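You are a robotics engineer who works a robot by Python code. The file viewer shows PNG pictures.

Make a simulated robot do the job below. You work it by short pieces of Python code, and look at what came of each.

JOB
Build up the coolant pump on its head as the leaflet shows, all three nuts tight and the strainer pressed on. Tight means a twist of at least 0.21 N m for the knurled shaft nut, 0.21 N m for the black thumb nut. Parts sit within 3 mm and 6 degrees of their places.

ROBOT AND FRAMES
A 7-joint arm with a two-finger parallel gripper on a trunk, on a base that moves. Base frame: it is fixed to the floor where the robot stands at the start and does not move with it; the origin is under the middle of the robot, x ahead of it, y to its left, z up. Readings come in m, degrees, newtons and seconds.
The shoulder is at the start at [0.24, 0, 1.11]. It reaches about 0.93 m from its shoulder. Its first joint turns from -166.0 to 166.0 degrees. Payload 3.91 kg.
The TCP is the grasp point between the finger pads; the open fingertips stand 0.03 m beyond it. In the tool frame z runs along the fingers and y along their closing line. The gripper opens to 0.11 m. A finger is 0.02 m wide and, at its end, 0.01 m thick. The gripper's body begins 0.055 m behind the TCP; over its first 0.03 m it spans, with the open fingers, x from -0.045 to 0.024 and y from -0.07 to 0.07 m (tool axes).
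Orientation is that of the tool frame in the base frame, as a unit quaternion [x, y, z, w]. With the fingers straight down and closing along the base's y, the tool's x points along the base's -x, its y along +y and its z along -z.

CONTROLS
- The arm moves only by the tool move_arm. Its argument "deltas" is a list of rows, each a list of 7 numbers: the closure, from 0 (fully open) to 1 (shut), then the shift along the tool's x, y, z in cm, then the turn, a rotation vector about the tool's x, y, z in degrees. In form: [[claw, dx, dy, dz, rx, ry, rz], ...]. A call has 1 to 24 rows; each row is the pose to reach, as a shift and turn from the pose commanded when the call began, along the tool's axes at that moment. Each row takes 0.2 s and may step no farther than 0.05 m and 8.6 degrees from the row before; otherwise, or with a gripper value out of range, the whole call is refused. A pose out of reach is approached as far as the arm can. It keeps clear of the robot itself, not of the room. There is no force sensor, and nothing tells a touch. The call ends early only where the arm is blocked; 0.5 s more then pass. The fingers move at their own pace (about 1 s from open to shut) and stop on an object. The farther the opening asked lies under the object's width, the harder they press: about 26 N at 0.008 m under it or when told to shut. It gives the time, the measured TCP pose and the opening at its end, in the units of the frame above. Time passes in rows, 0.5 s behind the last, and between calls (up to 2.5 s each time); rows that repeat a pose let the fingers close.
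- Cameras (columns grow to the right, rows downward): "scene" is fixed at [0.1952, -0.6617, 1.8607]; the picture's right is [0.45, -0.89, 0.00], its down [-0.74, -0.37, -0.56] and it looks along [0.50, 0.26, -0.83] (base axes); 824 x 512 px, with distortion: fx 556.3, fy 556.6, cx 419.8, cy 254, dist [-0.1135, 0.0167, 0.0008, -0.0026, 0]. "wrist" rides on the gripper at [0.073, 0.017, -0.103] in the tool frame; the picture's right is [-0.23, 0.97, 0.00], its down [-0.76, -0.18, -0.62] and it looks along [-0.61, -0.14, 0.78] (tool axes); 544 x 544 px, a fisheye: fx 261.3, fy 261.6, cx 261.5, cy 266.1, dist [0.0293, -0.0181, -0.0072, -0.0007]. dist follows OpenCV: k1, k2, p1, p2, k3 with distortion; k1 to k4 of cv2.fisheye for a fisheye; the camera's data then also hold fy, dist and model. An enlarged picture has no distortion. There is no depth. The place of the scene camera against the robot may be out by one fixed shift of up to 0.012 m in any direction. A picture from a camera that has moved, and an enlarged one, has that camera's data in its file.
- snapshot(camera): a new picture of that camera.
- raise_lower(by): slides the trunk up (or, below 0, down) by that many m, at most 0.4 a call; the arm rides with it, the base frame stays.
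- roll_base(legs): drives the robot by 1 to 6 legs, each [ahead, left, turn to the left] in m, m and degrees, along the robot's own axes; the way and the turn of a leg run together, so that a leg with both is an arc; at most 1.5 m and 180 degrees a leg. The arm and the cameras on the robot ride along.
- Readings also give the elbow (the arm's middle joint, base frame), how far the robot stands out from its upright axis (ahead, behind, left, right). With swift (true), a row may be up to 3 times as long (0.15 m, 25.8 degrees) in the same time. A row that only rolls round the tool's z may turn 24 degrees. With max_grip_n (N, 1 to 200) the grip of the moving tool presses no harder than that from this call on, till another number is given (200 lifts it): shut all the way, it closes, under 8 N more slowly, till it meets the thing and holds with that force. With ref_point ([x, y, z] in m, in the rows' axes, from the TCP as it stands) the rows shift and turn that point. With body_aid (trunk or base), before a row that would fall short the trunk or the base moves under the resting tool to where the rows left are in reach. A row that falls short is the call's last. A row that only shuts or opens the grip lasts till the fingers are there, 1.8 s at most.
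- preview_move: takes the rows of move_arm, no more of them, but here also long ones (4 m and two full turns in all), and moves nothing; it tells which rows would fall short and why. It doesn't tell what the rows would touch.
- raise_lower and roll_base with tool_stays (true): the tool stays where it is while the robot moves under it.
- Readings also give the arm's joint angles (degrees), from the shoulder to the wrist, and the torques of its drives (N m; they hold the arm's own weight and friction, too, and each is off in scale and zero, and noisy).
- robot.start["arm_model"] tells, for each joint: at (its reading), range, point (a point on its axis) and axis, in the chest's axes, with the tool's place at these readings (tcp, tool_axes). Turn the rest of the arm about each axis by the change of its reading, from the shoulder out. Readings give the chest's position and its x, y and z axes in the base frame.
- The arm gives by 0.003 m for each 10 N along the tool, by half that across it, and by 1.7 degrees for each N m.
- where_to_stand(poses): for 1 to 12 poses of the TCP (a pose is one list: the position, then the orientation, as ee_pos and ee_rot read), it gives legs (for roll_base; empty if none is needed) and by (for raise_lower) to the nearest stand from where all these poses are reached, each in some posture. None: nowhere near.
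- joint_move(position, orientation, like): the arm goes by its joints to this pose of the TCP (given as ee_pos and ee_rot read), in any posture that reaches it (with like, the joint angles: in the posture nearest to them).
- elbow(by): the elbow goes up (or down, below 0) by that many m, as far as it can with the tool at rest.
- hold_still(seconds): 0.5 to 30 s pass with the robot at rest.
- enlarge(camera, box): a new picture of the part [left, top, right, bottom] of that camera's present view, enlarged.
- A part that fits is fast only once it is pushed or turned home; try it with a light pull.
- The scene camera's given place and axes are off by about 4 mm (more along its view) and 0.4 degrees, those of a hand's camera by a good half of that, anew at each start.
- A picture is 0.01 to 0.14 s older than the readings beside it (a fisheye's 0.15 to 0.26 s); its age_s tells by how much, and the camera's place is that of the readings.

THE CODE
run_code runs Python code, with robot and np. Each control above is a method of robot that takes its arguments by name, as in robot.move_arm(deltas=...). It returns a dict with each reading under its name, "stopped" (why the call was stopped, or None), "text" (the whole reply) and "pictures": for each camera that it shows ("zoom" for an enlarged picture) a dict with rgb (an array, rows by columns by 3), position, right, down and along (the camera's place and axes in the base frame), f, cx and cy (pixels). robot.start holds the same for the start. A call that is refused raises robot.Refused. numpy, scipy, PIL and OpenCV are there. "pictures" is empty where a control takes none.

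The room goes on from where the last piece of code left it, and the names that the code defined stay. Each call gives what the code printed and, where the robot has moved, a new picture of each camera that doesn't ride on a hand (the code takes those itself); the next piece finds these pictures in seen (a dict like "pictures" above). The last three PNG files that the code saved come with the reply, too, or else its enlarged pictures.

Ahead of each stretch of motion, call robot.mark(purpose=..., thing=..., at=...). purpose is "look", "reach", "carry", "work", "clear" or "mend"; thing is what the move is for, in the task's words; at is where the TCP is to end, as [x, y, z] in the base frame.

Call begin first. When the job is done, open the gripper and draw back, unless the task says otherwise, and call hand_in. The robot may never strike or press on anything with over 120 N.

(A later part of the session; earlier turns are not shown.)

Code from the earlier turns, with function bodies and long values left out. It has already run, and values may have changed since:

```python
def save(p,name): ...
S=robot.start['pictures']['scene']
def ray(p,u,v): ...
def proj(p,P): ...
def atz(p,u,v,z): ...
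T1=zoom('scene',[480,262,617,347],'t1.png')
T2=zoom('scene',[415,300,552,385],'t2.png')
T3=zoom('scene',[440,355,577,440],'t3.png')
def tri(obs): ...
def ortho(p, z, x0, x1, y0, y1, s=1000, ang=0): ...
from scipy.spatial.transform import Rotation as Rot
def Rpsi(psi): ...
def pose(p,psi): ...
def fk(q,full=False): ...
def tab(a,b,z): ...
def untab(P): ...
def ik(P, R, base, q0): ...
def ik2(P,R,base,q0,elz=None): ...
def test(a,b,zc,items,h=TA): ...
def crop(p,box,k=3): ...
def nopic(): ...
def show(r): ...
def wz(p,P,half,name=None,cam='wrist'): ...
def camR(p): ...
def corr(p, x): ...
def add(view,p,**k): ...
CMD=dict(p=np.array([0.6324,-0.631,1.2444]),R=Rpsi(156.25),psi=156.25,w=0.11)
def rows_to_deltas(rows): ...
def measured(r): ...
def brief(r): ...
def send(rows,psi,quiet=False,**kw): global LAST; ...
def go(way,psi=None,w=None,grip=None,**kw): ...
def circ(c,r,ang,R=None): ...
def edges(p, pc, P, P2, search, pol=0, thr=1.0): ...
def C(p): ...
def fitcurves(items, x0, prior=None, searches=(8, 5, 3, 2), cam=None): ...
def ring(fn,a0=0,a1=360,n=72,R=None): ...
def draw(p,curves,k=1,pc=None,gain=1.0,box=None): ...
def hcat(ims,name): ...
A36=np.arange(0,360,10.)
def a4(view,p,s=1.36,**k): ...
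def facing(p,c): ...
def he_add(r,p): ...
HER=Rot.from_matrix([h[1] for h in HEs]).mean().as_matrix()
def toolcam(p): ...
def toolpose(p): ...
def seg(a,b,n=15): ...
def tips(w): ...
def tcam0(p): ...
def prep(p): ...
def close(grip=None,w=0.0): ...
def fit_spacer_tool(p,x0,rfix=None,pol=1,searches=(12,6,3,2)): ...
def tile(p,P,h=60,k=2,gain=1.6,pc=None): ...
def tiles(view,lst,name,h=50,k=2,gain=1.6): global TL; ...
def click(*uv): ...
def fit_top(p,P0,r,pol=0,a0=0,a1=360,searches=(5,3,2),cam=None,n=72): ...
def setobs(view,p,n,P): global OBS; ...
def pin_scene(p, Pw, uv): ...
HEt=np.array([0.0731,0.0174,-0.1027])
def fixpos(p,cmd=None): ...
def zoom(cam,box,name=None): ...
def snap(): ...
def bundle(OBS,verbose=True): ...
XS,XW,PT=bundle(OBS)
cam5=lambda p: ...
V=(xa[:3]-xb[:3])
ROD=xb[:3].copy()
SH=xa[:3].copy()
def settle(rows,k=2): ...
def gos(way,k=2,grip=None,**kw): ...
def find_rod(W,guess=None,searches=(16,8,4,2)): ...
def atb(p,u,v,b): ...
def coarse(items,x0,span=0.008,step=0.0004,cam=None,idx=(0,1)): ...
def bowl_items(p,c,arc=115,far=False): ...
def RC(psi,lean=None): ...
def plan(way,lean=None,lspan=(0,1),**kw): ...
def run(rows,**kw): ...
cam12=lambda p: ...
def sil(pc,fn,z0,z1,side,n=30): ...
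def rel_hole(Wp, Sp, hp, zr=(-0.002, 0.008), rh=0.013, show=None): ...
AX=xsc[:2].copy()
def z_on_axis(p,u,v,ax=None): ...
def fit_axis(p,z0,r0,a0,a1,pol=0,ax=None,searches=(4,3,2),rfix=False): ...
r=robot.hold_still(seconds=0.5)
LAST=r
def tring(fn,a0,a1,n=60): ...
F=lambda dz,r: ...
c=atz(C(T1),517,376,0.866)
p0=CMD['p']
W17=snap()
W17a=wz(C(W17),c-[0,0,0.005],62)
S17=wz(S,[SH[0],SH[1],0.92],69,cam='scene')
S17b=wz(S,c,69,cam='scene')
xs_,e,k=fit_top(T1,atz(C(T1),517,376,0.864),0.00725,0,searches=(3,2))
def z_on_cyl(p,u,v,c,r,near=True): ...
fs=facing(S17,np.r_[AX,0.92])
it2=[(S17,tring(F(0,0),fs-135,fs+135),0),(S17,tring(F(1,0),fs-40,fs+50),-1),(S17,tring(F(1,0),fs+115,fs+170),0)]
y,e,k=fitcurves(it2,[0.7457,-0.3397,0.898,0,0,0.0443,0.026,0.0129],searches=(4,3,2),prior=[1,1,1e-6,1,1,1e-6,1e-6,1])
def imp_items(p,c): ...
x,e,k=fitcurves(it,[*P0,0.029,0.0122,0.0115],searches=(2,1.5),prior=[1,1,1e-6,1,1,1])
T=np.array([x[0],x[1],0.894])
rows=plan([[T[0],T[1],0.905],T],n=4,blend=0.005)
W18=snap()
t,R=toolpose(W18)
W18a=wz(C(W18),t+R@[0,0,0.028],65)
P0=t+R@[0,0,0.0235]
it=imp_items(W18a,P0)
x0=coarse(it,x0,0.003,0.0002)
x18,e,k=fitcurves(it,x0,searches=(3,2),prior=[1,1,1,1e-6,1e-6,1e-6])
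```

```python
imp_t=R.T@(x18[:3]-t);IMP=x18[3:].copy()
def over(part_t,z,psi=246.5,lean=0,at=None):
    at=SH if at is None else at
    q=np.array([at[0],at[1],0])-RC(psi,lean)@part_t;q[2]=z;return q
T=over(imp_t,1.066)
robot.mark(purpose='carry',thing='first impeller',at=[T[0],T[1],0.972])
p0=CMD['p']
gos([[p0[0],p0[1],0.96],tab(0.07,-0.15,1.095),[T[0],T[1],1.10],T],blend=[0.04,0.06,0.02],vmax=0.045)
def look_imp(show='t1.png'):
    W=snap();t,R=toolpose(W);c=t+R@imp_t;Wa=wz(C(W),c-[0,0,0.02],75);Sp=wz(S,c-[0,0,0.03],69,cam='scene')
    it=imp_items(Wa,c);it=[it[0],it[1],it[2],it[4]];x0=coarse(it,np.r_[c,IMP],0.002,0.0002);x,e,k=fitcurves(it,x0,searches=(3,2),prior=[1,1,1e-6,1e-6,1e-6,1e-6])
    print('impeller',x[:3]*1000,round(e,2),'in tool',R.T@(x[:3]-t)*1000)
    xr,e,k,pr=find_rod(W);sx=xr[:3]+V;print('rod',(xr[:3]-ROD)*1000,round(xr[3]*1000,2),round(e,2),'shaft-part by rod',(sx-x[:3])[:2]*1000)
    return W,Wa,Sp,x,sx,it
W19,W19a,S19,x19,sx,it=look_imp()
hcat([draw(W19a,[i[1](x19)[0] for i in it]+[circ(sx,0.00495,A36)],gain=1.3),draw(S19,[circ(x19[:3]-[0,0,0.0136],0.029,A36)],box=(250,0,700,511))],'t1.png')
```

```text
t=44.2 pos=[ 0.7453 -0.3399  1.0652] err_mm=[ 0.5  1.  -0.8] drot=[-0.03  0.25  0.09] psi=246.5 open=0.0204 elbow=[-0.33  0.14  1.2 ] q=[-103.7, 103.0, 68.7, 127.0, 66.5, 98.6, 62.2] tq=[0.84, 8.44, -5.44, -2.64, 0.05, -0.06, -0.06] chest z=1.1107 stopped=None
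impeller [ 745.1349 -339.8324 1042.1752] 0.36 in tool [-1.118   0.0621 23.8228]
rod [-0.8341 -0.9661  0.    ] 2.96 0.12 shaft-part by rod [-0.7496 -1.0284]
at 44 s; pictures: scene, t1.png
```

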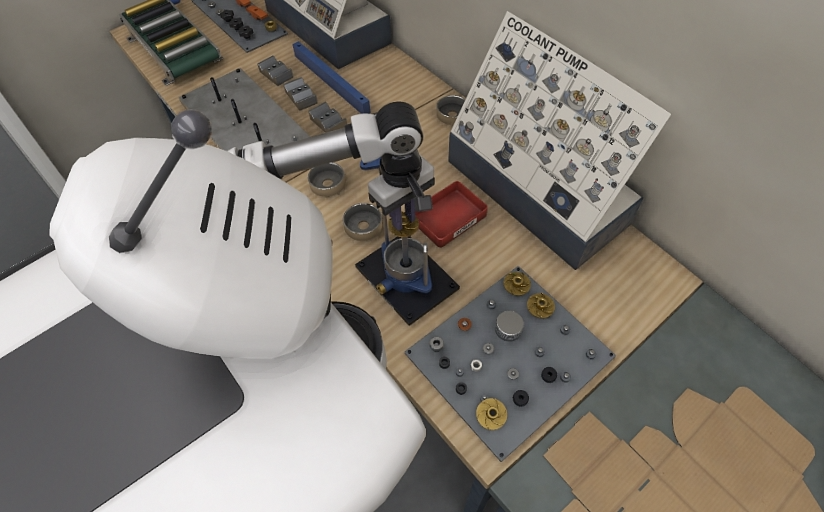

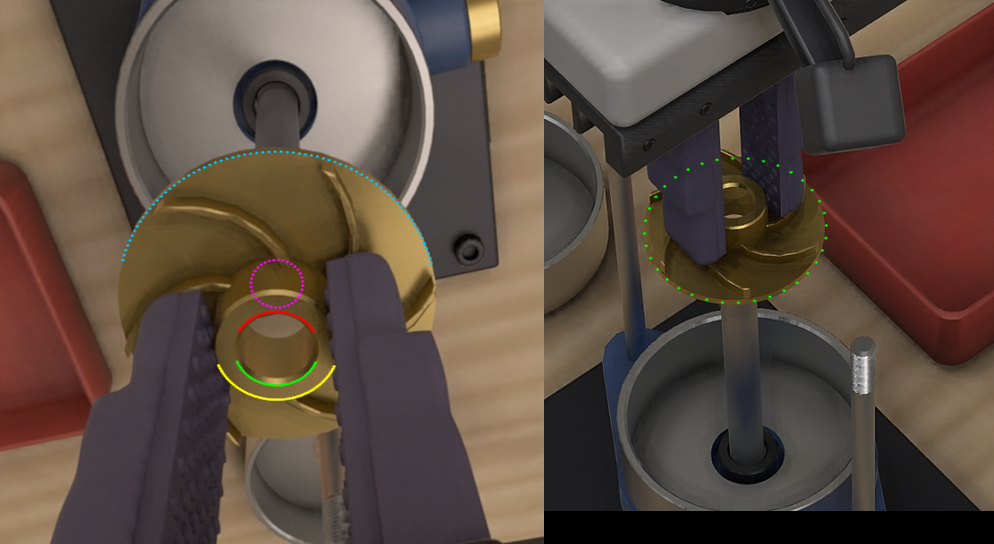

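```python
def scene_lat(Sp,c,r,arcs=((-100,100),),pol=0,span=0.003):
    fs=facing(Sp,c);it=[(Sp,ring(lambda x:(x[:3],x[3]),fs+a,fs+b,50),pol) for a,b in arcs]
    x=coarse(it,[*c,r],span,0.0002);x,e,k=fitcurves(it,x,searches=(3,2),prior=[1,1,1e-6,0.0003])
    d=C(Sp)['position'][:2]-x[:2];d/=np.linalg.norm(d);lat=np.array([-d[1],d[0]])
    return x,e,lat,d,it
xs_,e,lat,dd,its=scene_lat(S19,x19[:3]-[0,0,0.016],0.029,((-85,85),),-1)
d=(sx-x19[:3])[:2]
print(xs_*1000,e,'scene lateral',(AX-xs_[:2])@lat*1000,'rod lateral',d@lat*1000,'scene along',(AX-xs_[:2])@dd*1000,'rod along',d@dd*1000)
hcat([draw(S19,[its[0][1](xs_)[0]],3,box=(335,150,545,320))],'t1.png')
```

```text
[ 744.445  -339.3491 1026.1752   28.9397] 0.20105340886110437 scene lateral 0.5629042725275772 rod lateral 0.5024602177468213 scene along -0.07632272806808624 rod along 1.1691987861440511
at 44 s; pictures: t1.png
```

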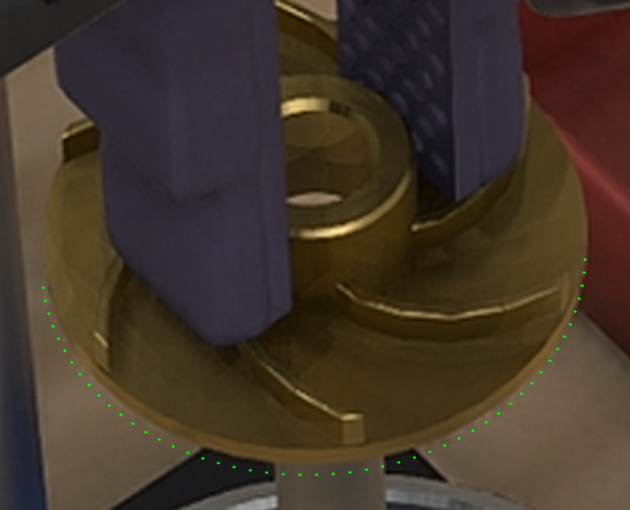

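```python
def line(zs,xy=None,w=None):
    xy=CMD['p'][:2] if xy is None else xy
    return [(np.array([xy[0],xy[1],z]),RC(CMD['psi']),CMD['w'] if w is None else w,CMD['psi'],CMD['lean']) for z in zs]
def wrench(r,r0):
    # change of force and twist on the tool between two readings (rough)
    q=np.array(r['joint angles']);p,Rt,pts,axs=fk(q,True);J=np.r_[np.cross(axs,p-pts).T,axs.T]
    dt=np.array(r['joint torques'])-np.array(r0['joint torques']);w=np.array([1/.6,1/.6,1/.5,1/.5,1/.15,1/.15,1/.05])
    F=np.linalg.lstsq(J[:3].T*w[:,None],dt*w,rcond=None)[0];return -np.array(r['chest axes']).T@F
r0=LAST;xy=CMD['p'][:2]+d
run(line([1.065,1.0625,1.059,1.055,1.051,1.049],xy));print('force on tool',wrench(LAST,r0))
W=snap();Wa=wz(toolcam(W),imp_t,50);hcat([draw(Wa,[circ(imp_t,0.00722,A36)],pc=toolcam(Wa),gain=1.3)],'t1.png')
```

```text
t=45.8 pos=[ 0.7444 -0.3412  1.0485] err_mm=[ 0.3  0.7 -0.5] drot=[ 0.29  0.19 -0.01] psi=246.5 open=0.0204 elbow=[-0.33  0.14  1.2 ] q=[-103.8, 101.9, 70.6, 128.6, 68.4, 97.4, 61.5] tq=[0.37, 7.89, -5.6, -1.62, -0.7, -0.32, -0.03] chest z=1.1107 stopped=None
force on tool [ 2.2357  2.7094 -0.0283]
at 46 s; pictures: scene, t1.png
```

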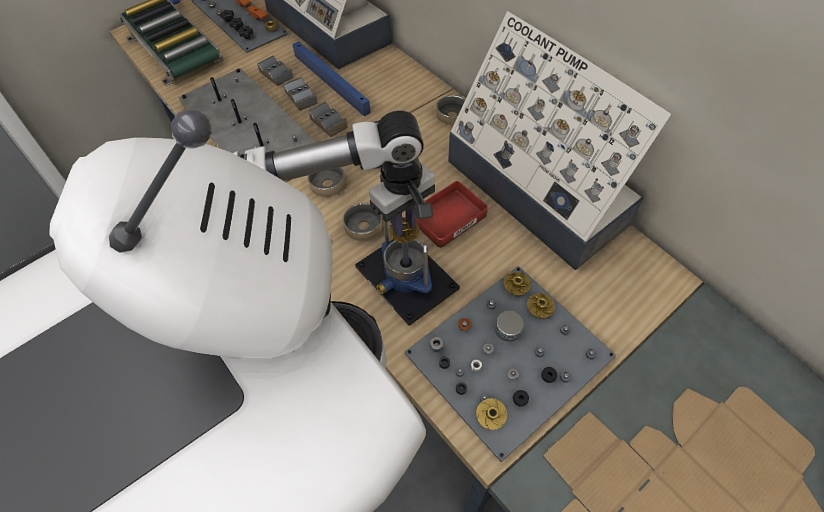

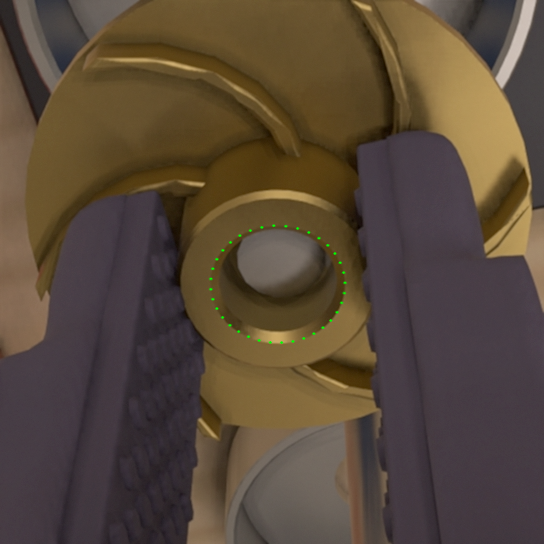

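```python
xy=CMD['p'][:2]+[0.0008,0.0013]
run(plan([[xy[0],xy[1],0.972]],vmax=0.022));print('force on tool',wrench(LAST,r0))
robot.mark(purpose='clear',thing='first impeller',at=[xy[0],xy[1],1.09])
send([(CMD['p'],CMD['R'],0.032)],CMD['psi'])
W=snap();Wa=wz(C(W),[SH[0],SH[1],0.91],80);Sp=wz(S,[SH[0],SH[1],0.92],69,cam='scene')
hcat([draw(Wa,[circ([SH[0],SH[1],0.918],0.011,A36)],gain=1.3),draw(Sp,[circ([*AX,0.902],0.029,A36)],box=(250,0,700,511))],'t1.png')
```

```text
t=47.1 pos=[ 0.7448 -0.3412  0.9718] err_mm=[-0.1 -0.6 -0.2] drot=[0.26 0.44 0.09] psi=246.5 open=0.0204 elbow=[-0.33  0.15  1.16] q=[-103.8, 96.9, 81.2, 132.3, 78.7, 92.2, 60.5] tq=[1.9, 8.19, -6.16, -1.7, 0.38, -1.25, 0.03] chest z=1.1107 stopped=None
force on tool [-4.0589  3.8634  0.907 ]
t=48.0 pos=[ 0.7469 -0.3419  0.9724] err_mm=[ 2.  -1.3  0.4] drot=[ 0.    0.   -0.01] psi=246.5 open=0.0324 elbow=[-0.33  0.14  1.16] q=[-104.0, 96.7, 81.1, 132.5, 79.1, 91.8, 60.5] tq=[0.47, 8.11, -5.36, -1.15, 0.1, -0.17, -0.03] chest z=1.1107 stopped=None
at 48 s; pictures: scene, t1.png
```

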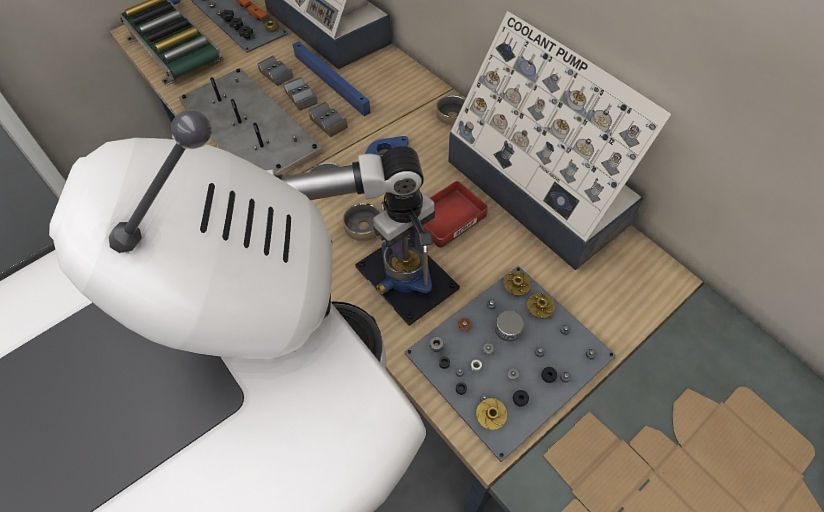

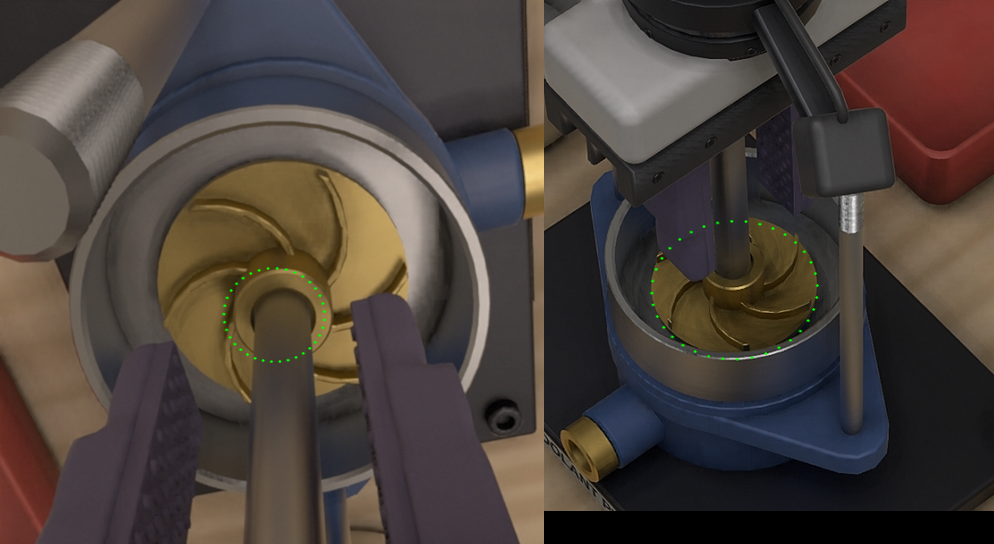

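```python
def fixpos(p,cmd=None):
    if 'raw' not in p: p['raw']=np.array(p['position'])
    o=camR(p)@HER.T@HEt
    p['position']=(0.3*CMD['p']+0.4*np.array(LAST['ee_pos'])+0.3*(p['raw']-o) if cmd is None else cmd)+o;return p
p0=CMD['p'];go([[p0[0],p0[1],1.04]])
r=robot.raise_lower(by=0.05);LAST=r;CMD['p']=CMD['p']+[0,0,0.05];brief(r)
robot.mark(purpose='reach',thing='second black spacer',at=[PT['k1'][0],PT['k1'][1],0.88])
r=robot.roll_base(legs=[[0.0,0.33,0.0]],tool_stays=True);LAST=r;brief(r);print(r['robot x, y, heading'],r['trunk travel left (down, up)'],untab([*r['robot x, y, heading'][:2],0]))
W=robot.snapshot(camera='wrist')['pictures']['wrist'];print(toolpose(W))
```

```text
Traceback (most recent call last):
  File "code59", line 6, in <module>
    p0=CMD['p'];go([[p0[0],p0[1],1.04]])
                ~~^^^^^^^^^^^^^^^^^^^^^^
  File "code19", line 51, in go
    return run(plan(way,psi,w,**kw),**({} if grip is None else dict(max_grip_n=grip)))
               ~~~~^^^^^^^^^^^^^^^^
  File "code39", line 8, in plan
    t=np.clip(((i+1)/N-lspan[0])/(lspan[1]-lspan[0]),0,1);l=l0+(l1-l0)*t*t*(3-2*t)
                       ~~~~~^^^
TypeError: 'NoneType' object is not subscriptable
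at 48 s; pictures: none, as the robot has not moved
```

```python
def go(way,grip=None,**kw): return run(plan(way,**kw),**({} if grip is None else dict(max_grip_n=grip)))
p0=CMD['p'];go([[p0[0],p0[1],1.04]])
r=robot.raise_lower(by=0.05);LAST=r;CMD['p']=CMD['p']+[0,0,0.05];brief(r)
robot.mark(purpose='reach',thing='second black spacer',at=[PT['k1'][0],PT['k1'][1],0.88])
r=robot.roll_base(legs=[[0.0,0.33,0.0]],tool_stays=True);LAST=r;brief(r);print(r['robot x, y, heading'],r['trunk travel left (down, up)'],untab([*r['robot x, y, heading'][:2],0]))
W=robot.snapshot(camera='wrist')['pictures']['wrist'];print(toolpose(W))
```

```text
t=49.0 pos=[ 0.745  -0.3419  1.0392] err_mm=[ 0.1 -1.3 -0.8] drot=[ 0.    0.   -0.01] psi=246.5 open=0.0324 elbow=[-0.33  0.14  1.19] q=[-104.0, 101.1, 71.8, 129.2, 69.9, 96.5, 61.5] tq=[0.57, 8.08, -5.22, -2.49, 0.05, -0.03, 0.0] chest z=1.1106 stopped=None
t=50.1 pos=[ 0.7455 -0.3422  1.0882] err_mm=[ 0.6 -1.6 -1.8] drot=[ 0.    0.   -0.01] psi=246.5 open=0.0324 elbow=[-0.33  0.14  1.24] q=[-104.1, 101.5, 71.6, 129.1, 69.5, 96.4, 61.5] tq=[0.31, 8.74, -5.46, -2.57, -0.15, 0.09, 0.04] chest z=1.1575 stopped=None
t=57.4 pos=[ 0.7487 -0.3327  1.0891] err_mm=[ 3.8  7.9 -0.9] drot=[ 0.06 -0.1   0.5 ] psi=246.5 open=0.0324 elbow=[-0.08  0.35  1.36] q=[-55.1, 122.1, 74.5, 136.8, 57.3, 76.6, 7.4] tq=[0.11, 6.35, -4.2, -4.14, 0.03, -0.03, -0.03] chest z=1.1601 stopped=None
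[0.3217, -0.0139, -23.4] [-0.675, 0.007] [-0.5186  0.1292  0.    ]
(array([ 0.7489, -0.3333,  1.0896]), array([[-0.39  , -0.9208,  0.001 ],
       [-0.9208,  0.39  ,  0.0002],
       [-0.0005, -0.0008, -1.    ]]))
at 57 s; pictures: scene
```

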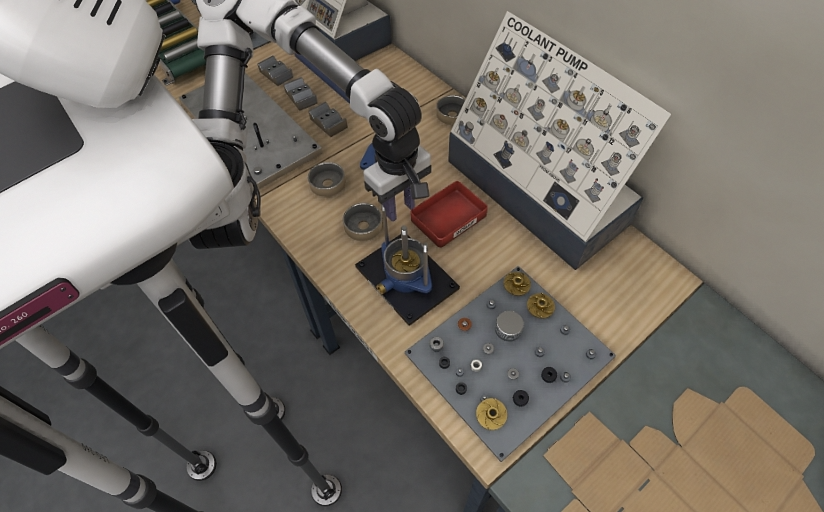

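```python
def resync(W=None):
    W=W or robot.snapshot(camera='wrist')['pictures']['wrist'];t,R=toolpose(W)
    p,R2=measured(LAST);Rm=Rot.from_matrix([R,R,R2]).mean().as_matrix()
    CMD.update(p=(t+p)/2,R=Rm);print('cmd',CMD['p'])
resync();CMD['psi']=247.0
W=snap();xr,e,k,pr=find_rod(W);print('rod',(xr[:3]-ROD)*1000,e)
def spacer_scene(p,uv,z=0.8583):
    x,e,k=fit_top(p,atz(C(p),*uv,z),0.0072,0,searches=(3,2));return x[:3]
k1=spacer_scene(T2,(177,365));k2=spacer_scene(T3,(130,186));wh=spacer_scene(T2,(367,381));print(k1,k2,wh,spacer_scene(T2,(390,67)))
def spacer_items(p,c,pol=1):
    fa=facing(p,c)
    return [(p,ring(lambda x:(x[:3],0.00722)),pol),(p,ring(lambda x:(x[:3]-[0,0,0.0112],0.0105),fa-55,fa+55,40),pol)]
def look_spacer(c,pol=1,span=0.004):
    W=snap();Wa=wz(C(W),c-[0,0,0.004],48);it=spacer_items(Wa,c,pol);x=coarse(it,c,span,0.0002);x,e,k=fitcurves(it,x,searches=(3,2),prior=[1,1,1e-6])
    t,R=toolpose(W);print('spacer',x*1000,round(e,2),k,'in tool',R.T@(x-t)*1000)
    return x,R.T@(x-t),draw(Wa,[i[1](x)[0] for i in it],gain=1.8,box=(100,100,450,450))
gos([tab(-0.05,-0.17,1.08),[k1[0],k1[1],0.97],[k1[0],k1[1],0.905]],psi=246.5,w=0.034,blend=[0.06,0.04],vmax=0.045)
x,xt,im=look_spacer(k1);hcat([im],'t1.png')
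```

```text
cmd [ 0.7488 -0.333   1.0893]
rod [-1.1992 -2.1167  0.    ] 0.10406920589095633
[ 0.5986 -0.5015  0.8583] [ 0.5655 -0.5528  0.8583] [ 0.6213 -0.5593  0.8583] [ 0.7313 -0.5194  0.8583]
t=60.2 pos=[ 0.6004 -0.5031  0.903 ] err_mm=[ 1.8 -1.6 -2. ] drot=[-0.06  0.1  -0.01] psi=246.5 open=0.0343 elbow=[0.08 0.11 1.2 ] q=[-2.2, 98.0, 102.8, 124.3, 90.4, 75.0, -31.2] tq=[-0.41, 9.74, -5.77, 0.04, 0.02, -0.06, -0.01] chest z=1.1589 stopped=None
spacer [ 598.188 -501.101  858.3  ] 0.41 103 in tool [-0.6042  1.7709 45.221 ]
at 60 s; pictures: scene, t1.png
```

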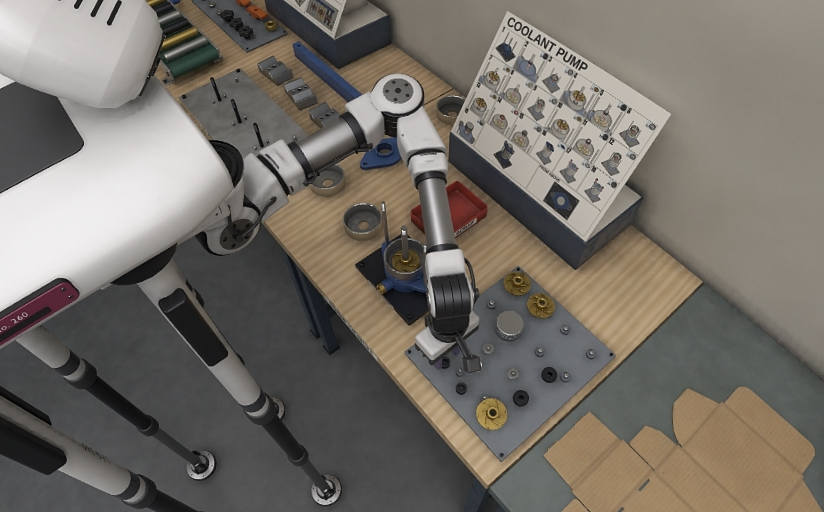

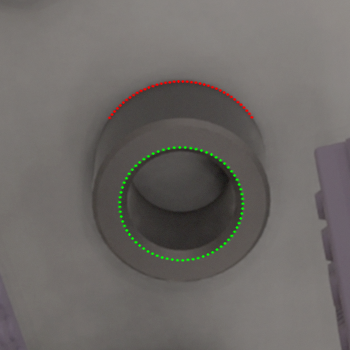

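```python
def descend_close(dt,grip=15,n=3):
    d=RC(CMD['psi'])@np.array(dt);T=CMD['p']+d
    rows=plan([[T[0],T[1],T[2]-d[2]*0.45],T],n=n,blend=0.004);rows.append((T,rows[-1][1],0.0,CMD['psi'],CMD['lean']))
    return run(rows,max_grip_n=grip)
descend_close([xt[0],xt[1],xt[2]-0.021])
def inhand_spacer(zt=0.021,pol=1):
    W=snap();t,R=toolpose(W);c=t+R@[0,0,zt];x,xt,im=look_spacer(c,pol,0.003);return xt,im
sp_t,im=inhand_spacer()
T=over(sp_t,1.058)
robot.mark(purpose='carry',thing='second black spacer',at=[T[0],T[1],0.972])
p0=CMD['p']
gos([[p0[0],p0[1],0.97],tab(-0.04,-0.13,1.09),[T[0],T[1],1.09],T],blend=[0.04,0.05,0.015],vmax=0.045)
def check_spacer(sp_t,pol=1):
    W=snap();t,R=toolpose(W);c=t+R@sp_t;Wa=wz(C(W),c-[0,0,0.012],50);Sp=wz(S,c-[0,0,0.02],69,cam='scene')
    it=spacer_items(Wa,c,pol);x=coarse(it,c,0.002,0.0002);x,e,k=fitcurves(it,x,searches=(3,2),prior=[1,1,1e-6])
    print('spacer in tool',R.T@(x-t)*1000,round(e,2))
    xr,e,k,pr=find_rod(W);sx=xr[:3]+V;d=(sx-x)[:2];print('rod',(xr[:3]-ROD)*1000,round(xr[3]*1000,2),round(e,2),'shaft-part by rod',d*1000)
    fs=facing(Sp,c);its=[(Sp,ring(lambda y:(y[:3]-[0,0,0.0112],0.0105),fs-10,fs+70),0),(Sp,ring(lambda y:(y[:3]-[0,0,0.0005],0.0105),fs+90,fs+190),0),(Sp,ring(lambda y:(y[:3],0.0063),fs-10,fs+70),0)]
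    cs=np.r_[AX-d,x[2]];u,v=proj(C(Sp),cs)
    hcat([draw(Wa,[i[1](x)[0] for i in it]+[circ(sx,0.00495,A36),circ(sx-[0,0,0.017],0.006,A36)],gain=1.7,box=(120,60,420,460)),draw(Sp,[i[1](cs)[0] for i in its[:2]]+[circ(cs,0.0072,A36)],4,gain=1.7,box=[int(q) for q in (u-50,v-35,u+50,v+65)])],'t1.png')
    return d
d=check_spacer(sp_t)
```

```text
t=62.9 pos=[ 0.5982 -0.5001  0.8792] err_mm=[ 1.   0.1 -1.6] drot=[-0.19 -0.13  0.09] psi=246.5 open=0.0192 elbow=[0.08 0.11 1.19] q=[-1.6, 96.3, 105.8, 124.3, 93.9, 73.4, -32.3] tq=[0.22, 9.34, -5.62, 0.07, 0.02, -0.01, -0.03] chest z=1.1589 stopped=None
spacer [ 597.007  -501.808   858.4324] 0.18 89 in tool [ 1.6511  0.1139 21.0081]
t=65.8 pos=[ 0.7464 -0.3364  1.0576] err_mm=[ 0.4  2.  -0.4] drot=[-0.19 -0.13  0.09] psi=246.5 open=0.0192 elbow=[-0.01  0.37  1.23] q=[-46.8, 99.2, 74.1, 138.6, 72.1, 93.2, -3.5] tq=[0.05, 7.59, -5.13, -2.32, -0.06, -0.01, 0.0] chest z=1.163 stopped=None
spacer in tool [ 1.6657  0.1115 21.0082] 0.31
rod [-1.162  -0.7259  0.    ] 2.95 0.12 shaft-part by rod [-1.3764 -1.6799]
at 66 s; pictures: scene, t1.png
```

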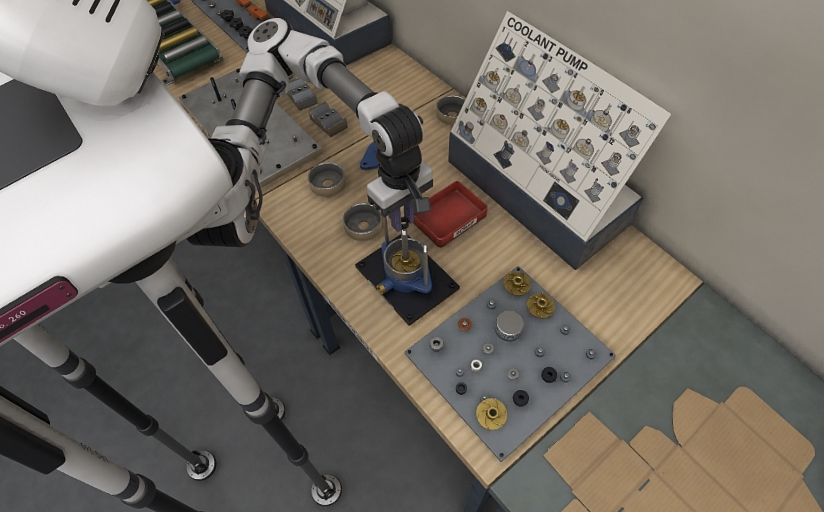

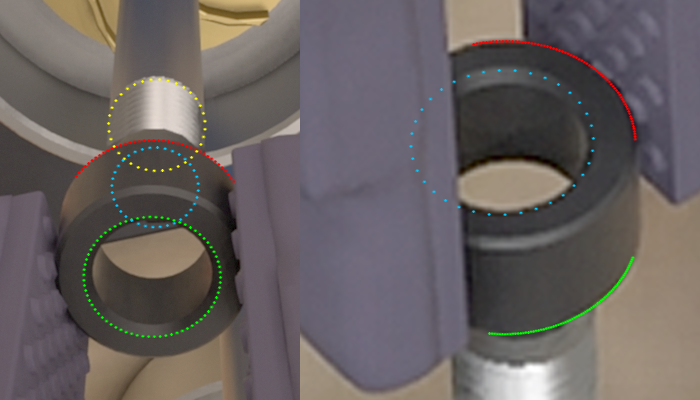

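```python
def start_on(d,zs,part_t,r=0.00722,pic=True):
    r0=LAST;xy=CMD['p'][:2]+d
    run(line(zs,xy));Fz=wrench(LAST,r0);print('force on tool',Fz)
    W=snap();Wa=wz(toolcam(W),part_t,48);im=draw(Wa,[circ(part_t,r,A36)],pc=toolcam(Wa),gain=1.6,box=(100,80,450,450))
    ok=LAST['ee_pos'][2]-CMD['p'][2]<0.0025 and Fz[2]<8
    return ok,Fz,im
ok,Fz,im=start_on(np.array([-0.0011,-0.0011]),[1.057,1.0545,1.051,1.047,1.043,1.041],sp_t)
if ok:
    xy=CMD['p'][:2]+np.clip(Fz[:2]/6700,-0.001,0.001)
    run(plan([[xy[0],xy[1],0.972]],vmax=0.022))
    robot.mark(purpose='clear',thing='second black spacer',at=[xy[0],xy[1],1.09])
    send([(CMD['p'],CMD['R'],0.031)],CMD['psi'])
    W=snap();Wa=wz(C(W),[SH[0],SH[1],0.925],60);hcat([im,draw(Wa,[circ([SH[0],SH[1],0.9295],0.0105,A36)],gain=1.3)],'t1.png')
else: hcat([im],'t1.png')
```

```text
t=67.4 pos=[ 0.7452 -0.3391  1.0419] err_mm=[0.3 0.4 0.9] drot=[-0.19 -0.13  0.09] psi=246.5 open=0.0192 elbow=[-0.01  0.36  1.22] q=[-46.5, 98.4, 76.8, 139.5, 74.7, 91.9, -4.2] tq=[0.72, 7.68, -4.77, -1.77, 0.06, -0.12, -0.03] chest z=1.163 stopped=None
force on tool [0.1252 0.7331 1.8737]
t=68.8 pos=[ 0.7446 -0.3383  0.9719] err_mm=[-0.3  1.1 -0.1] drot=[-0.19 -0.13  0.09] psi=246.5 open=0.0192 elbow=[-0.01  0.37  1.19] q=[-46.1, 94.5, 88.9, 141.4, 86.5, 87.0, -5.1] tq=[0.65, 8.04, -4.6, -0.4, -0.19, 0.11, -0.07] chest z=1.163 stopped=None
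t=69.8 pos=[ 0.7445 -0.3383  0.9717] err_mm=[-0.4  1.1 -0.3] drot=[-0.19 -0.13  0.09] psi=246.5 open=0.0316 elbow=[-0.01  0.37  1.19] q=[-46.1, 94.5, 88.9, 141.4, 86.6, 87.0, -5.1] tq=[0.42, 7.87, -5.08, -0.54, -0.01, -0.02, -0.02] chest z=1.163 stopped=None
at 70 s; pictures: scene, t1.png
```

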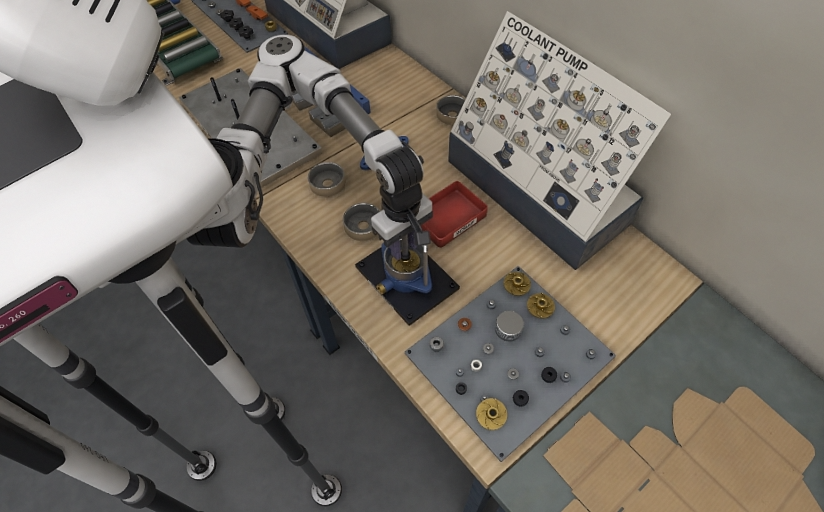

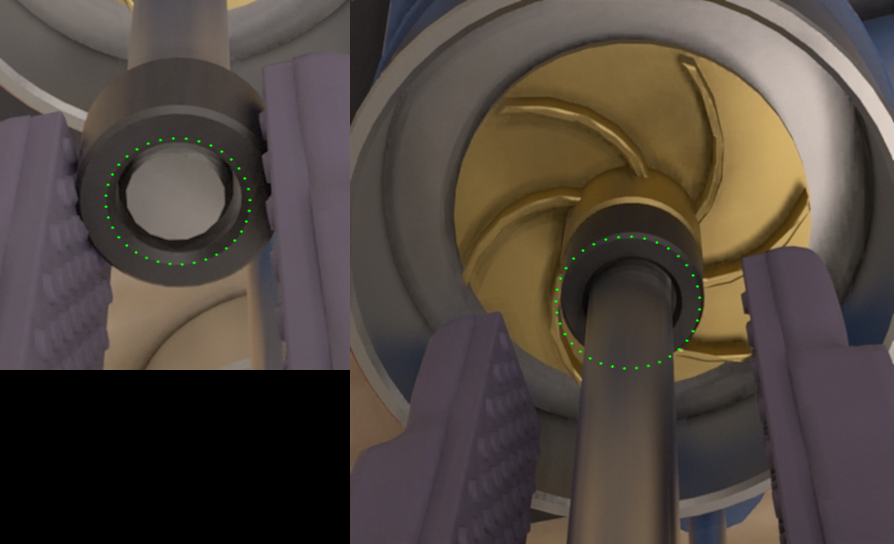

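```python
SH0=SH.copy();ROD0=ROD.copy()
SH=SH0+[-0.0011,-0.0009,0];ROD=ROD0+[-0.0011,-0.0009,0]
bA=np.array([0.8225,-0.1854,0.871])
Sp=wz(S,bA,69,cam='scene')
robot.mark(purpose='reach',thing='second stage bowl',at=[bA[0],bA[1],0.892])
p0=CMD['p']
gos([[p0[0],p0[1],1.10],[bA[0],bA[1],1.09],[bA[0],bA[1],0.917]],psi=205,w=0.11,wat=0.2,turn=(0.25,0.75),blend=[0.03,0.05],vmax=0.047)
def bowl_items(p,c,arc=60):
    fa=facing(p,c)
    return [(p,ring(lambda x:(x[:3]-[0,0,0.026],0.01292),fa-85,fa+85,50),0),(p,ring(lambda x:(x[:3]-[0,0,0.0295],0.01292),fa+115,fa+245,40),0),(p,ring(lambda x:(x[:3]-[0,0,0.0003],0.0443),fa-arc,fa+arc),0),(p,ring(lambda x:(x[:3]-[0,0,0.0003],0.0443),fa+180-arc,fa+180+arc),0)]
def look_bowl(c,span=0.006,half=100):
    W=snap();Wa=wz(C(W),c-[0,0,0.012],half);it=bowl_items(Wa,c);x=coarse(it[:2],c,span,0.0003);x,e,k=fitcurves(it[:2],x,searches=(3,2),prior=[1,1,1e-6])
    xf,e2,k=fitcurves(it,x,searches=(2,1.5))
    t,R=toolpose(W);print('bowl',x*1000,round(e,2),'free',xf*1000,round(e2,2),'in tool',R.T@(x-t)*1000)
    return x,R.T@(x-t),draw(Wa,[i[1](x)[0] for i in it],gain=1.3)
x,xt,im=look_bowl(bA);hcat([im],'t1.png')
```

```text
t=72.9 pos=[ 0.8229 -0.1856  0.9172] err_mm=[ 0.4 -0.2  0.2] drot=[-0.34 -0.07  0.07] psi=205.0 open=0.1099 elbow=[-0.19  0.48  1.14] q=[-80.6, 87.2, 97.0, 143.2, 97.4, 87.8, 68.6] tq=[0.04, 8.14, -4.89, 0.88, -0.13, 0.07, -0.02] chest z=1.1622 stopped=None
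bowl [ 823.0469 -184.9934  871.    ] 0.52 free [ 823.4286 -184.877   871.6769] 0.48 in tool [-0.3626  0.7676 45.7792]
at 73 s; pictures: scene, t1.png
```

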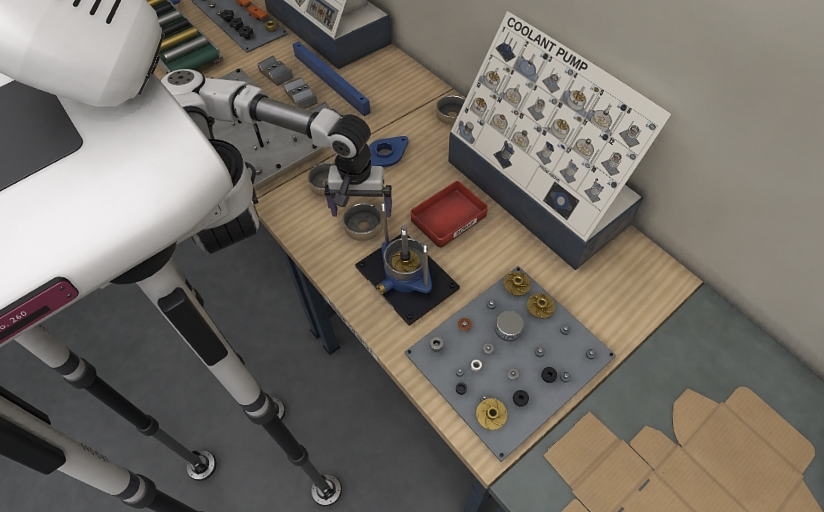

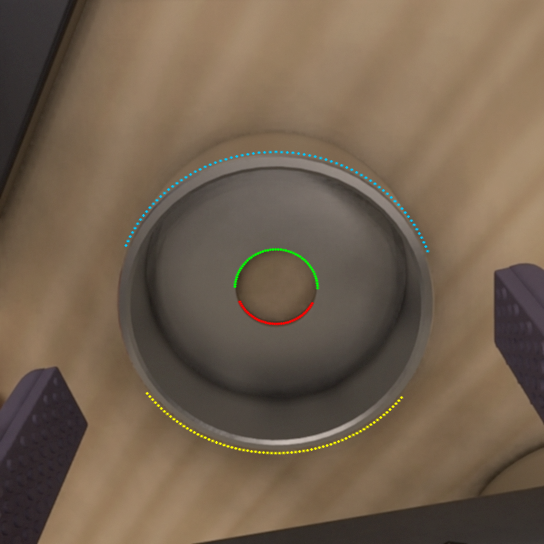

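```python
descend_close([xt[0]-0.0005,xt[1],0.0468-0.0205],grip=26)
def hole_fit(W,guess,half=48):
    Wa=wz(C(W),guess,half);fa=facing(Wa,guess);it=[(Wa,ring(lambda x:(x[:3],0.01292),fa-140,fa+140),0)]
    x=coarse(it,guess,0.004,0.0002);x,e,k=fitcurves(it,x,searches=(4,3,2));return x,e,Wa,it
W=snap();t,R=toolpose(W);hole_t=np.array([0,0,0.0465])
T=over(hole_t,1.08)
robot.mark(purpose='carry',thing='second stage bowl',at=[T[0],T[1],0.971])
p0=CMD['p']
gos([[p0[0],p0[1],1.10],[T[0],T[1],1.105],T],psi=246.5,turn=(0.35,0.9),blend=[0.05,0.02],vmax=0.045)
def check_bowl(hole_t):
    W=snap();t,R=toolpose(W);x,e,Wa,it=hole_fit(W,t+R@hole_t);ht=R.T@(x-t);print('hole',x*1000,round(e,2),'in tool',ht*1000)
    xr,e,k,pr=find_rod(W);sx=xr[:3]+V;d=(sx-x)[:2];print('rod',(xr[:3]-ROD)*1000,round(xr[3]*1000,2),round(e,2),'shaft-part by rod',d*1000)
    Sp=wz(S,x,69,cam='scene');cs=np.r_[AX-d,x[2]];u,v=proj(C(Sp),cs)
    hcat([draw(Wa,[it[0][1](x)[0],circ(sx,0.00495,A36)],gain=1.3,box=(100,100,450,450)),draw(Sp,[circ(cs,0.01292,A36),circ(cs+[0,0,0.026],0.0443,np.arange(0,360,4.))],gain=1.3,k=2,box=[int(q) for q in (u-160,v-100,u+160,v+110)])],'t1.png')
    return ht,d
hole_t,d=check_bowl(hole_t)
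```

```text
t=75.1 pos=[ 0.8235 -0.1835  0.8915] err_mm=[0.5 0.8 0.8] drot=[-0.34 -0.07  0.07] psi=205.0 open=0.0877 elbow=[-0.19  0.47  1.13] q=[-80.8, 85.8, 102.0, 142.6, 102.2, 85.8, 69.0] tq=[0.85, 8.19, -4.58, 1.3, -0.16, 0.24, -0.03] chest z=1.1622 stopped=None
t=78.0 pos=[ 0.7459 -0.3415  1.0795] err_mm=[ 1.8 -0.7 -0.5] drot=[-0.16  0.03 -0.17] psi=246.5 open=0.0877 elbow=[-0.03  0.36  1.28] q=[-47.8, 106.6, 72.6, 136.8, 66.2, 89.2, -1.1] tq=[-0.26, 7.47, -5.77, -3.42, -0.05, 0.02, 0.05] chest z=1.1618 stopped=None
hole [ 745.3321 -340.7056 1031.6161] 0.1 in tool [-0.8967  0.1752 47.8734]
rod [0.8248 0.6301 0.    ] 2.96 0.11 shaft-part by rod [-0.388   0.5411]
at 78 s; pictures: scene, t1.png
```

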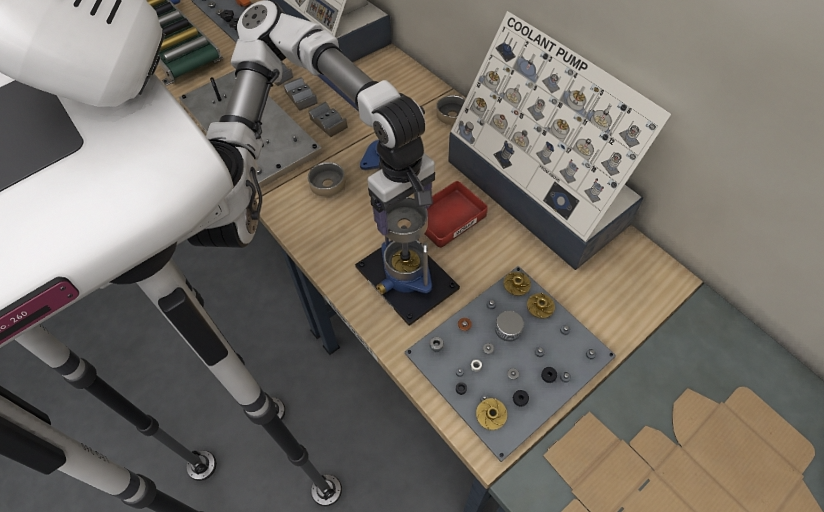

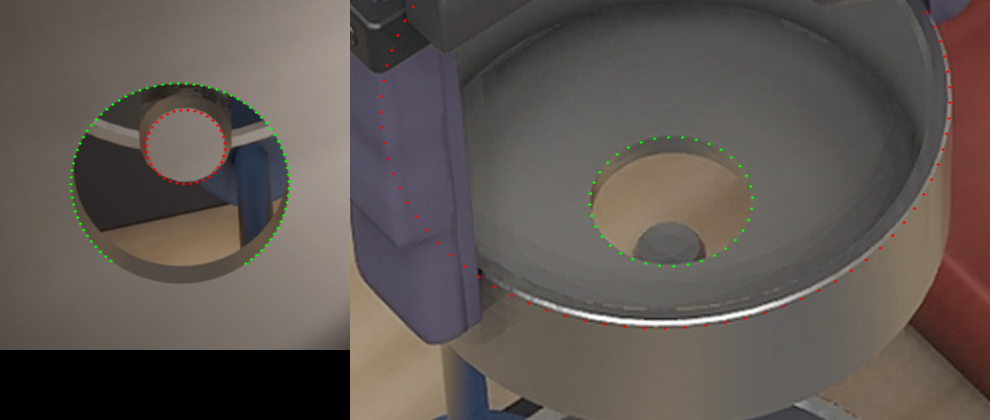

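```python
xy=CMD['p'][:2]+d
gos([[xy[0],xy[1],0.984]],vmax=0.027,k=1)
def check_low(zr=(0.012,0.025)):
    W=snap();t,R=toolpose(W);hp=t+R@hole_t
    Wb=wz(C(W),hp,50);Sp=wz(S,hp,69,cam='scene')
    d=rel_hole(Wb,Sp,hp,zr=zr,show='t1.png');print('shaft - hole',d*1000);return d
d=check_low((0.004,0.016))
```

```text
t=79.4 pos=[ 0.7443 -0.3401  0.9827] err_mm=[ 0.6  0.2 -1.3] drot=[-0.16  0.03 -0.17] psi=246.5 open=0.0877 elbow=[-0.01  0.36  1.23] q=[-46.0, 101.7, 88.6, 141.2, 81.6, 81.6, -4.3] tq=[-0.09, 7.51, -5.45, -1.21, 0.08, -0.12, -0.05] chest z=1.1618 stopped=None
hole [ 744.1584 -339.6473  935.6224   12.8704] 0.11 shaft lateral [1.7001 6.0237] 0.15 60 [ 0.7891 -0.6143]
hole [ 743.7828 -339.03    935.6224   12.8941] 0.08 shaft lateral [1.1737 6.0383] 0.07 60 [ 0.5107 -0.8598]
shaft - hole [ 2.0309 -0.1588]
at 79 s; pictures: scene, t1.png
```

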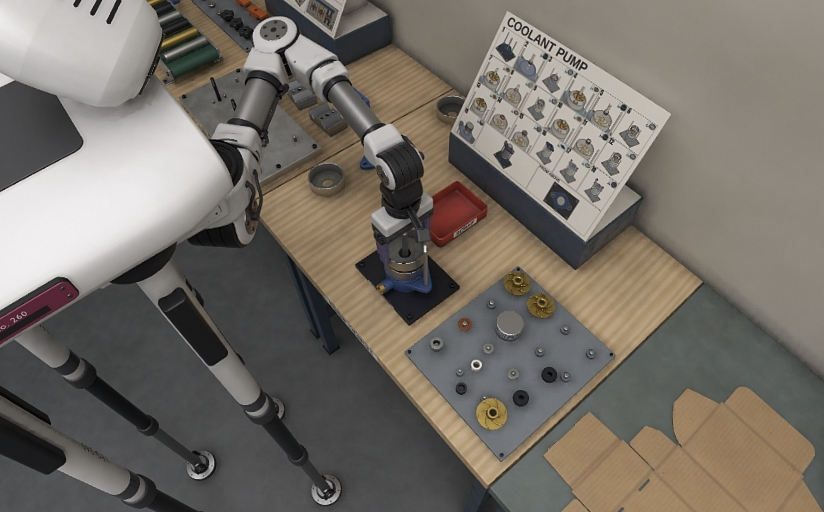

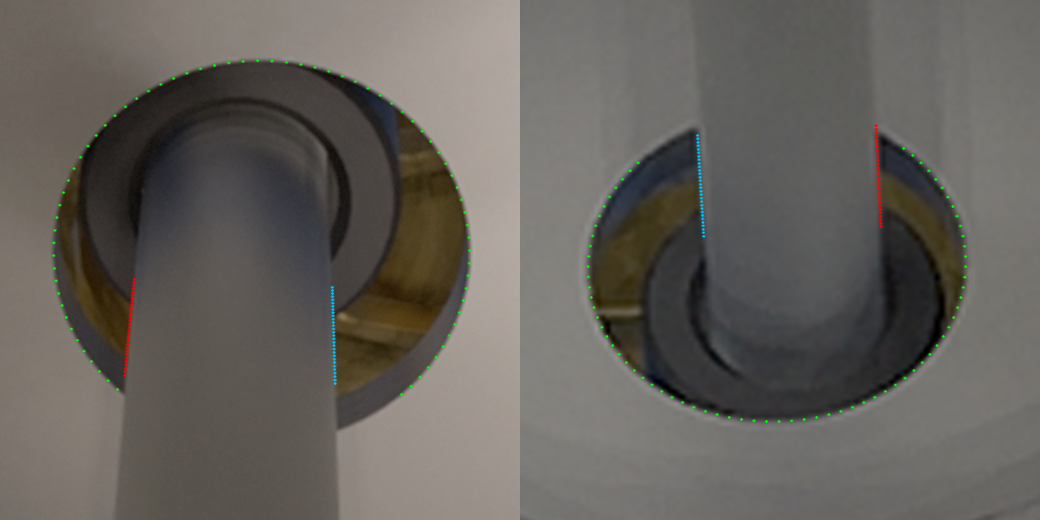

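```python
r0=LAST;xy=CMD['p'][:2]+d+[0.0004,0.0001]
run(line([0.982,0.978,0.9745,0.972],xy));print(wrench(LAST,r0))
robot.mark(purpose='clear',thing='second stage bowl',at=[xy[0],xy[1],1.09])
send([(CMD['p'],CMD['R'],0.1)],CMD['psi'])
def bowl_seat(z0,show='t1.png',arcs=((-40,50),(115,170))):
    Sp=wz(S,[*AX,z0],69,cam='scene');fs=facing(Sp,np.r_[AX,z0]);W=snap();Wb=wz(C(W),[SH[0],SH[1],z0],48)
    d=rel_hole(Wb,Sp,np.array([SH[0],SH[1],z0]),zr=(0.012,0.025));c=AX-d
    xh,e,ch=fit_axis(Sp,z0,0.01292,-130,130,ax=c,rfix=True,searches=(6,3,2));print('offset',-d*1000,'hole top z',xh[0],round(e,2))
    hcat([draw(Sp,[ch,circ([*c,xh[0]+0.0257],0.0443,np.arange(0,360,6.))],2,gain=1.3,box=(280,110,620,450))],show)
bowl_seat(0.924)
```

```text
t=80.5 pos=[ 0.7456 -0.3402  0.9755] err_mm=[-0.6  0.1  3.5] drot=[-0.29 -0.19 -0.33] psi=246.5 open=0.0877 elbow=[-0.01  0.36  1.23] q=[-46.0, 101.2, 90.4, 141.0, 83.4, 80.9, -4.0] tq=[-2.14, 7.79, -3.86, -1.95, 0.7, 0.9, 0.02] chest z=1.1619 stopped=None
[-4.8928 -3.0429  4.231 ]
t=81.2 pos=[ 0.7466 -0.3397  0.9725] err_mm=[0.4 0.6 0.5] drot=[-0.35 -0.09  0.34] psi=246.5 open=0.0996 elbow=[-0.01  0.36  1.23] q=[-46.0, 101.0, 90.9, 141.0, 83.9, 80.7, -4.4] tq=[0.09, 7.33, -4.91, -1.08, -0.11, -0.01, -0.04] chest z=1.161 stopped=None
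hole [ 746.8808 -339.0898  924.       12.9851] 0.08 shaft lateral [-1.0396  6.134 ] 0.23 60 [ 0.7905 -0.6125]
hole [ 747.6317 -338.6977  924.       12.9308] 0.05 shaft lateral [-0.4628  5.8991] 0.35 60 [ 0.5084 -0.8611]
offset [1.6565 0.4406] hole top z 0.9260063934191383 0.06
at 81 s; pictures: scene, t1.png
```

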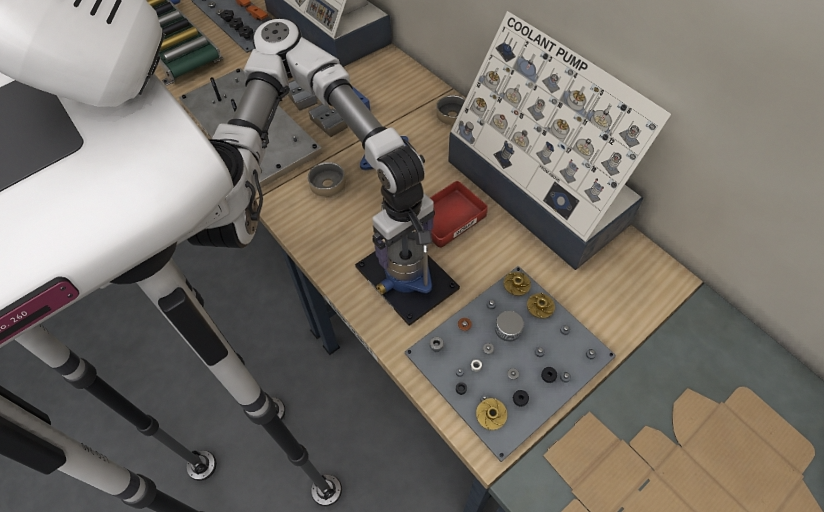

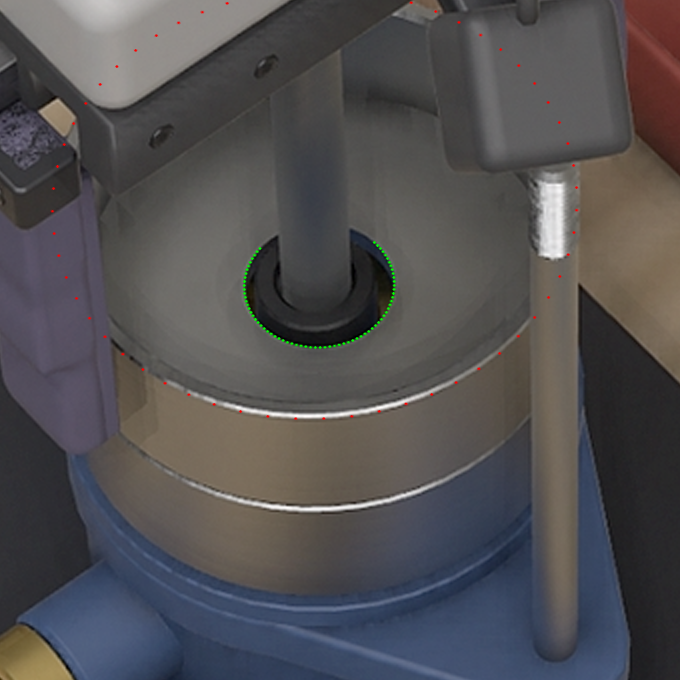

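```python
def imp_scene(p,uv):
    x,e,k=fit_top(p,atz(C(p),*uv,0.8705),0.00722,0,searches=(3,2));return x[:3]
i1=imp_scene(T1,(224,107));i2=imp_scene(T1,(367,238));i0=imp_scene(T3,(315,335));print(i1,i2,i0)
def look_imp_tray(c):
    W=snap();Wa=wz(C(W),c-[0,0,0.005],62);it=imp_items(Wa,c);x0=coarse(it,np.r_[c,IMP],0.005,0.0002)
    xf,e2,k=fitcurves(it,x0,searches=(3,2),prior=[1,1,1,1e-6,1e-6,1e-6])
    t,R=toolpose(W);print('impeller',xf[:3]*1000,round(e2,2),'in tool',R.T@(xf[:3]-t)*1000)
    return xf,R.T@(xf[:3]-t),draw(Wa,[i[1](xf)[0] for i in it],gain=1.3)
robot.mark(purpose='reach',thing='second impeller',at=[i2[0],i2[1],0.894])
p0=CMD['p']
gos([[p0[0],p0[1],1.10],tab(0.11,-0.16,1.07),[i2[0],i2[1],0.98],[i2[0],i2[1],0.915]],w=0.036,wat=0.33,blend=[0.03,0.06,0.04],vmax=0.047)
x,xt,im=look_imp_tray(i2)
def tilt(z0,arcs=((-40,50),(115,170),(190,250))):
    Sp=wz(S,[*AX,z0+0.01],69,cam='scene');fs=facing(Sp,np.r_[AX,z0])
    it2=[(Sp,tring(F(0,0),fs-135,fs+135),0)]+[(Sp,tring(F(1,0),fs+a,fs+b),-1 if abs(a)<90 else 0) for a,b in arcs]
    y=coarse(it2,[*AX,z0,0,0,0.0443,0.026,0.0129],0.004,0.0002)
    y,e,k=fitcurves(it2,y,searches=(3,2),prior=[1,1,1e-6,1,1,1e-6,1e-6,1]);print('bowl',(y[:2]-AX)*1000,'tilt',np.degrees(y[3:5]),round(e,2),k)
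    return draw(Sp,[i[1](y)[0] for i in it2],2,box=(290,110,610,400))
hcat([im,tilt(0.925)],'t1.png')
```

```text
[ 0.8291 -0.5613  0.8705] [ 0.8015 -0.6255  0.8705] [ 0.5433 -0.6265  0.8705]
t=84.7 pos=[ 0.8027 -0.627   0.9165] err_mm=[ 1.2 -1.5  1.5] drot=[-0.16  0.03 -0.17] psi=246.5 open=0.0361 elbow=[0.08 0.11 1.18] q=[-1.8, 94.9, 101.4, 85.2, 84.1, 78.9, 8.1] tq=[-0.2, 12.8, -6.26, -0.66, 0.09, -0.09, -0.05] chest z=1.1611 stopped=None
impeller [ 800.7663 -626.0875  869.976 ] 0.22 in tool [ 0.0984  1.5906 45.8119]
bowl [2.2344 0.7916] tilt [-0.0611 -0.2562] 0.16 239
at 85 s; pictures: scene, t1.png
```

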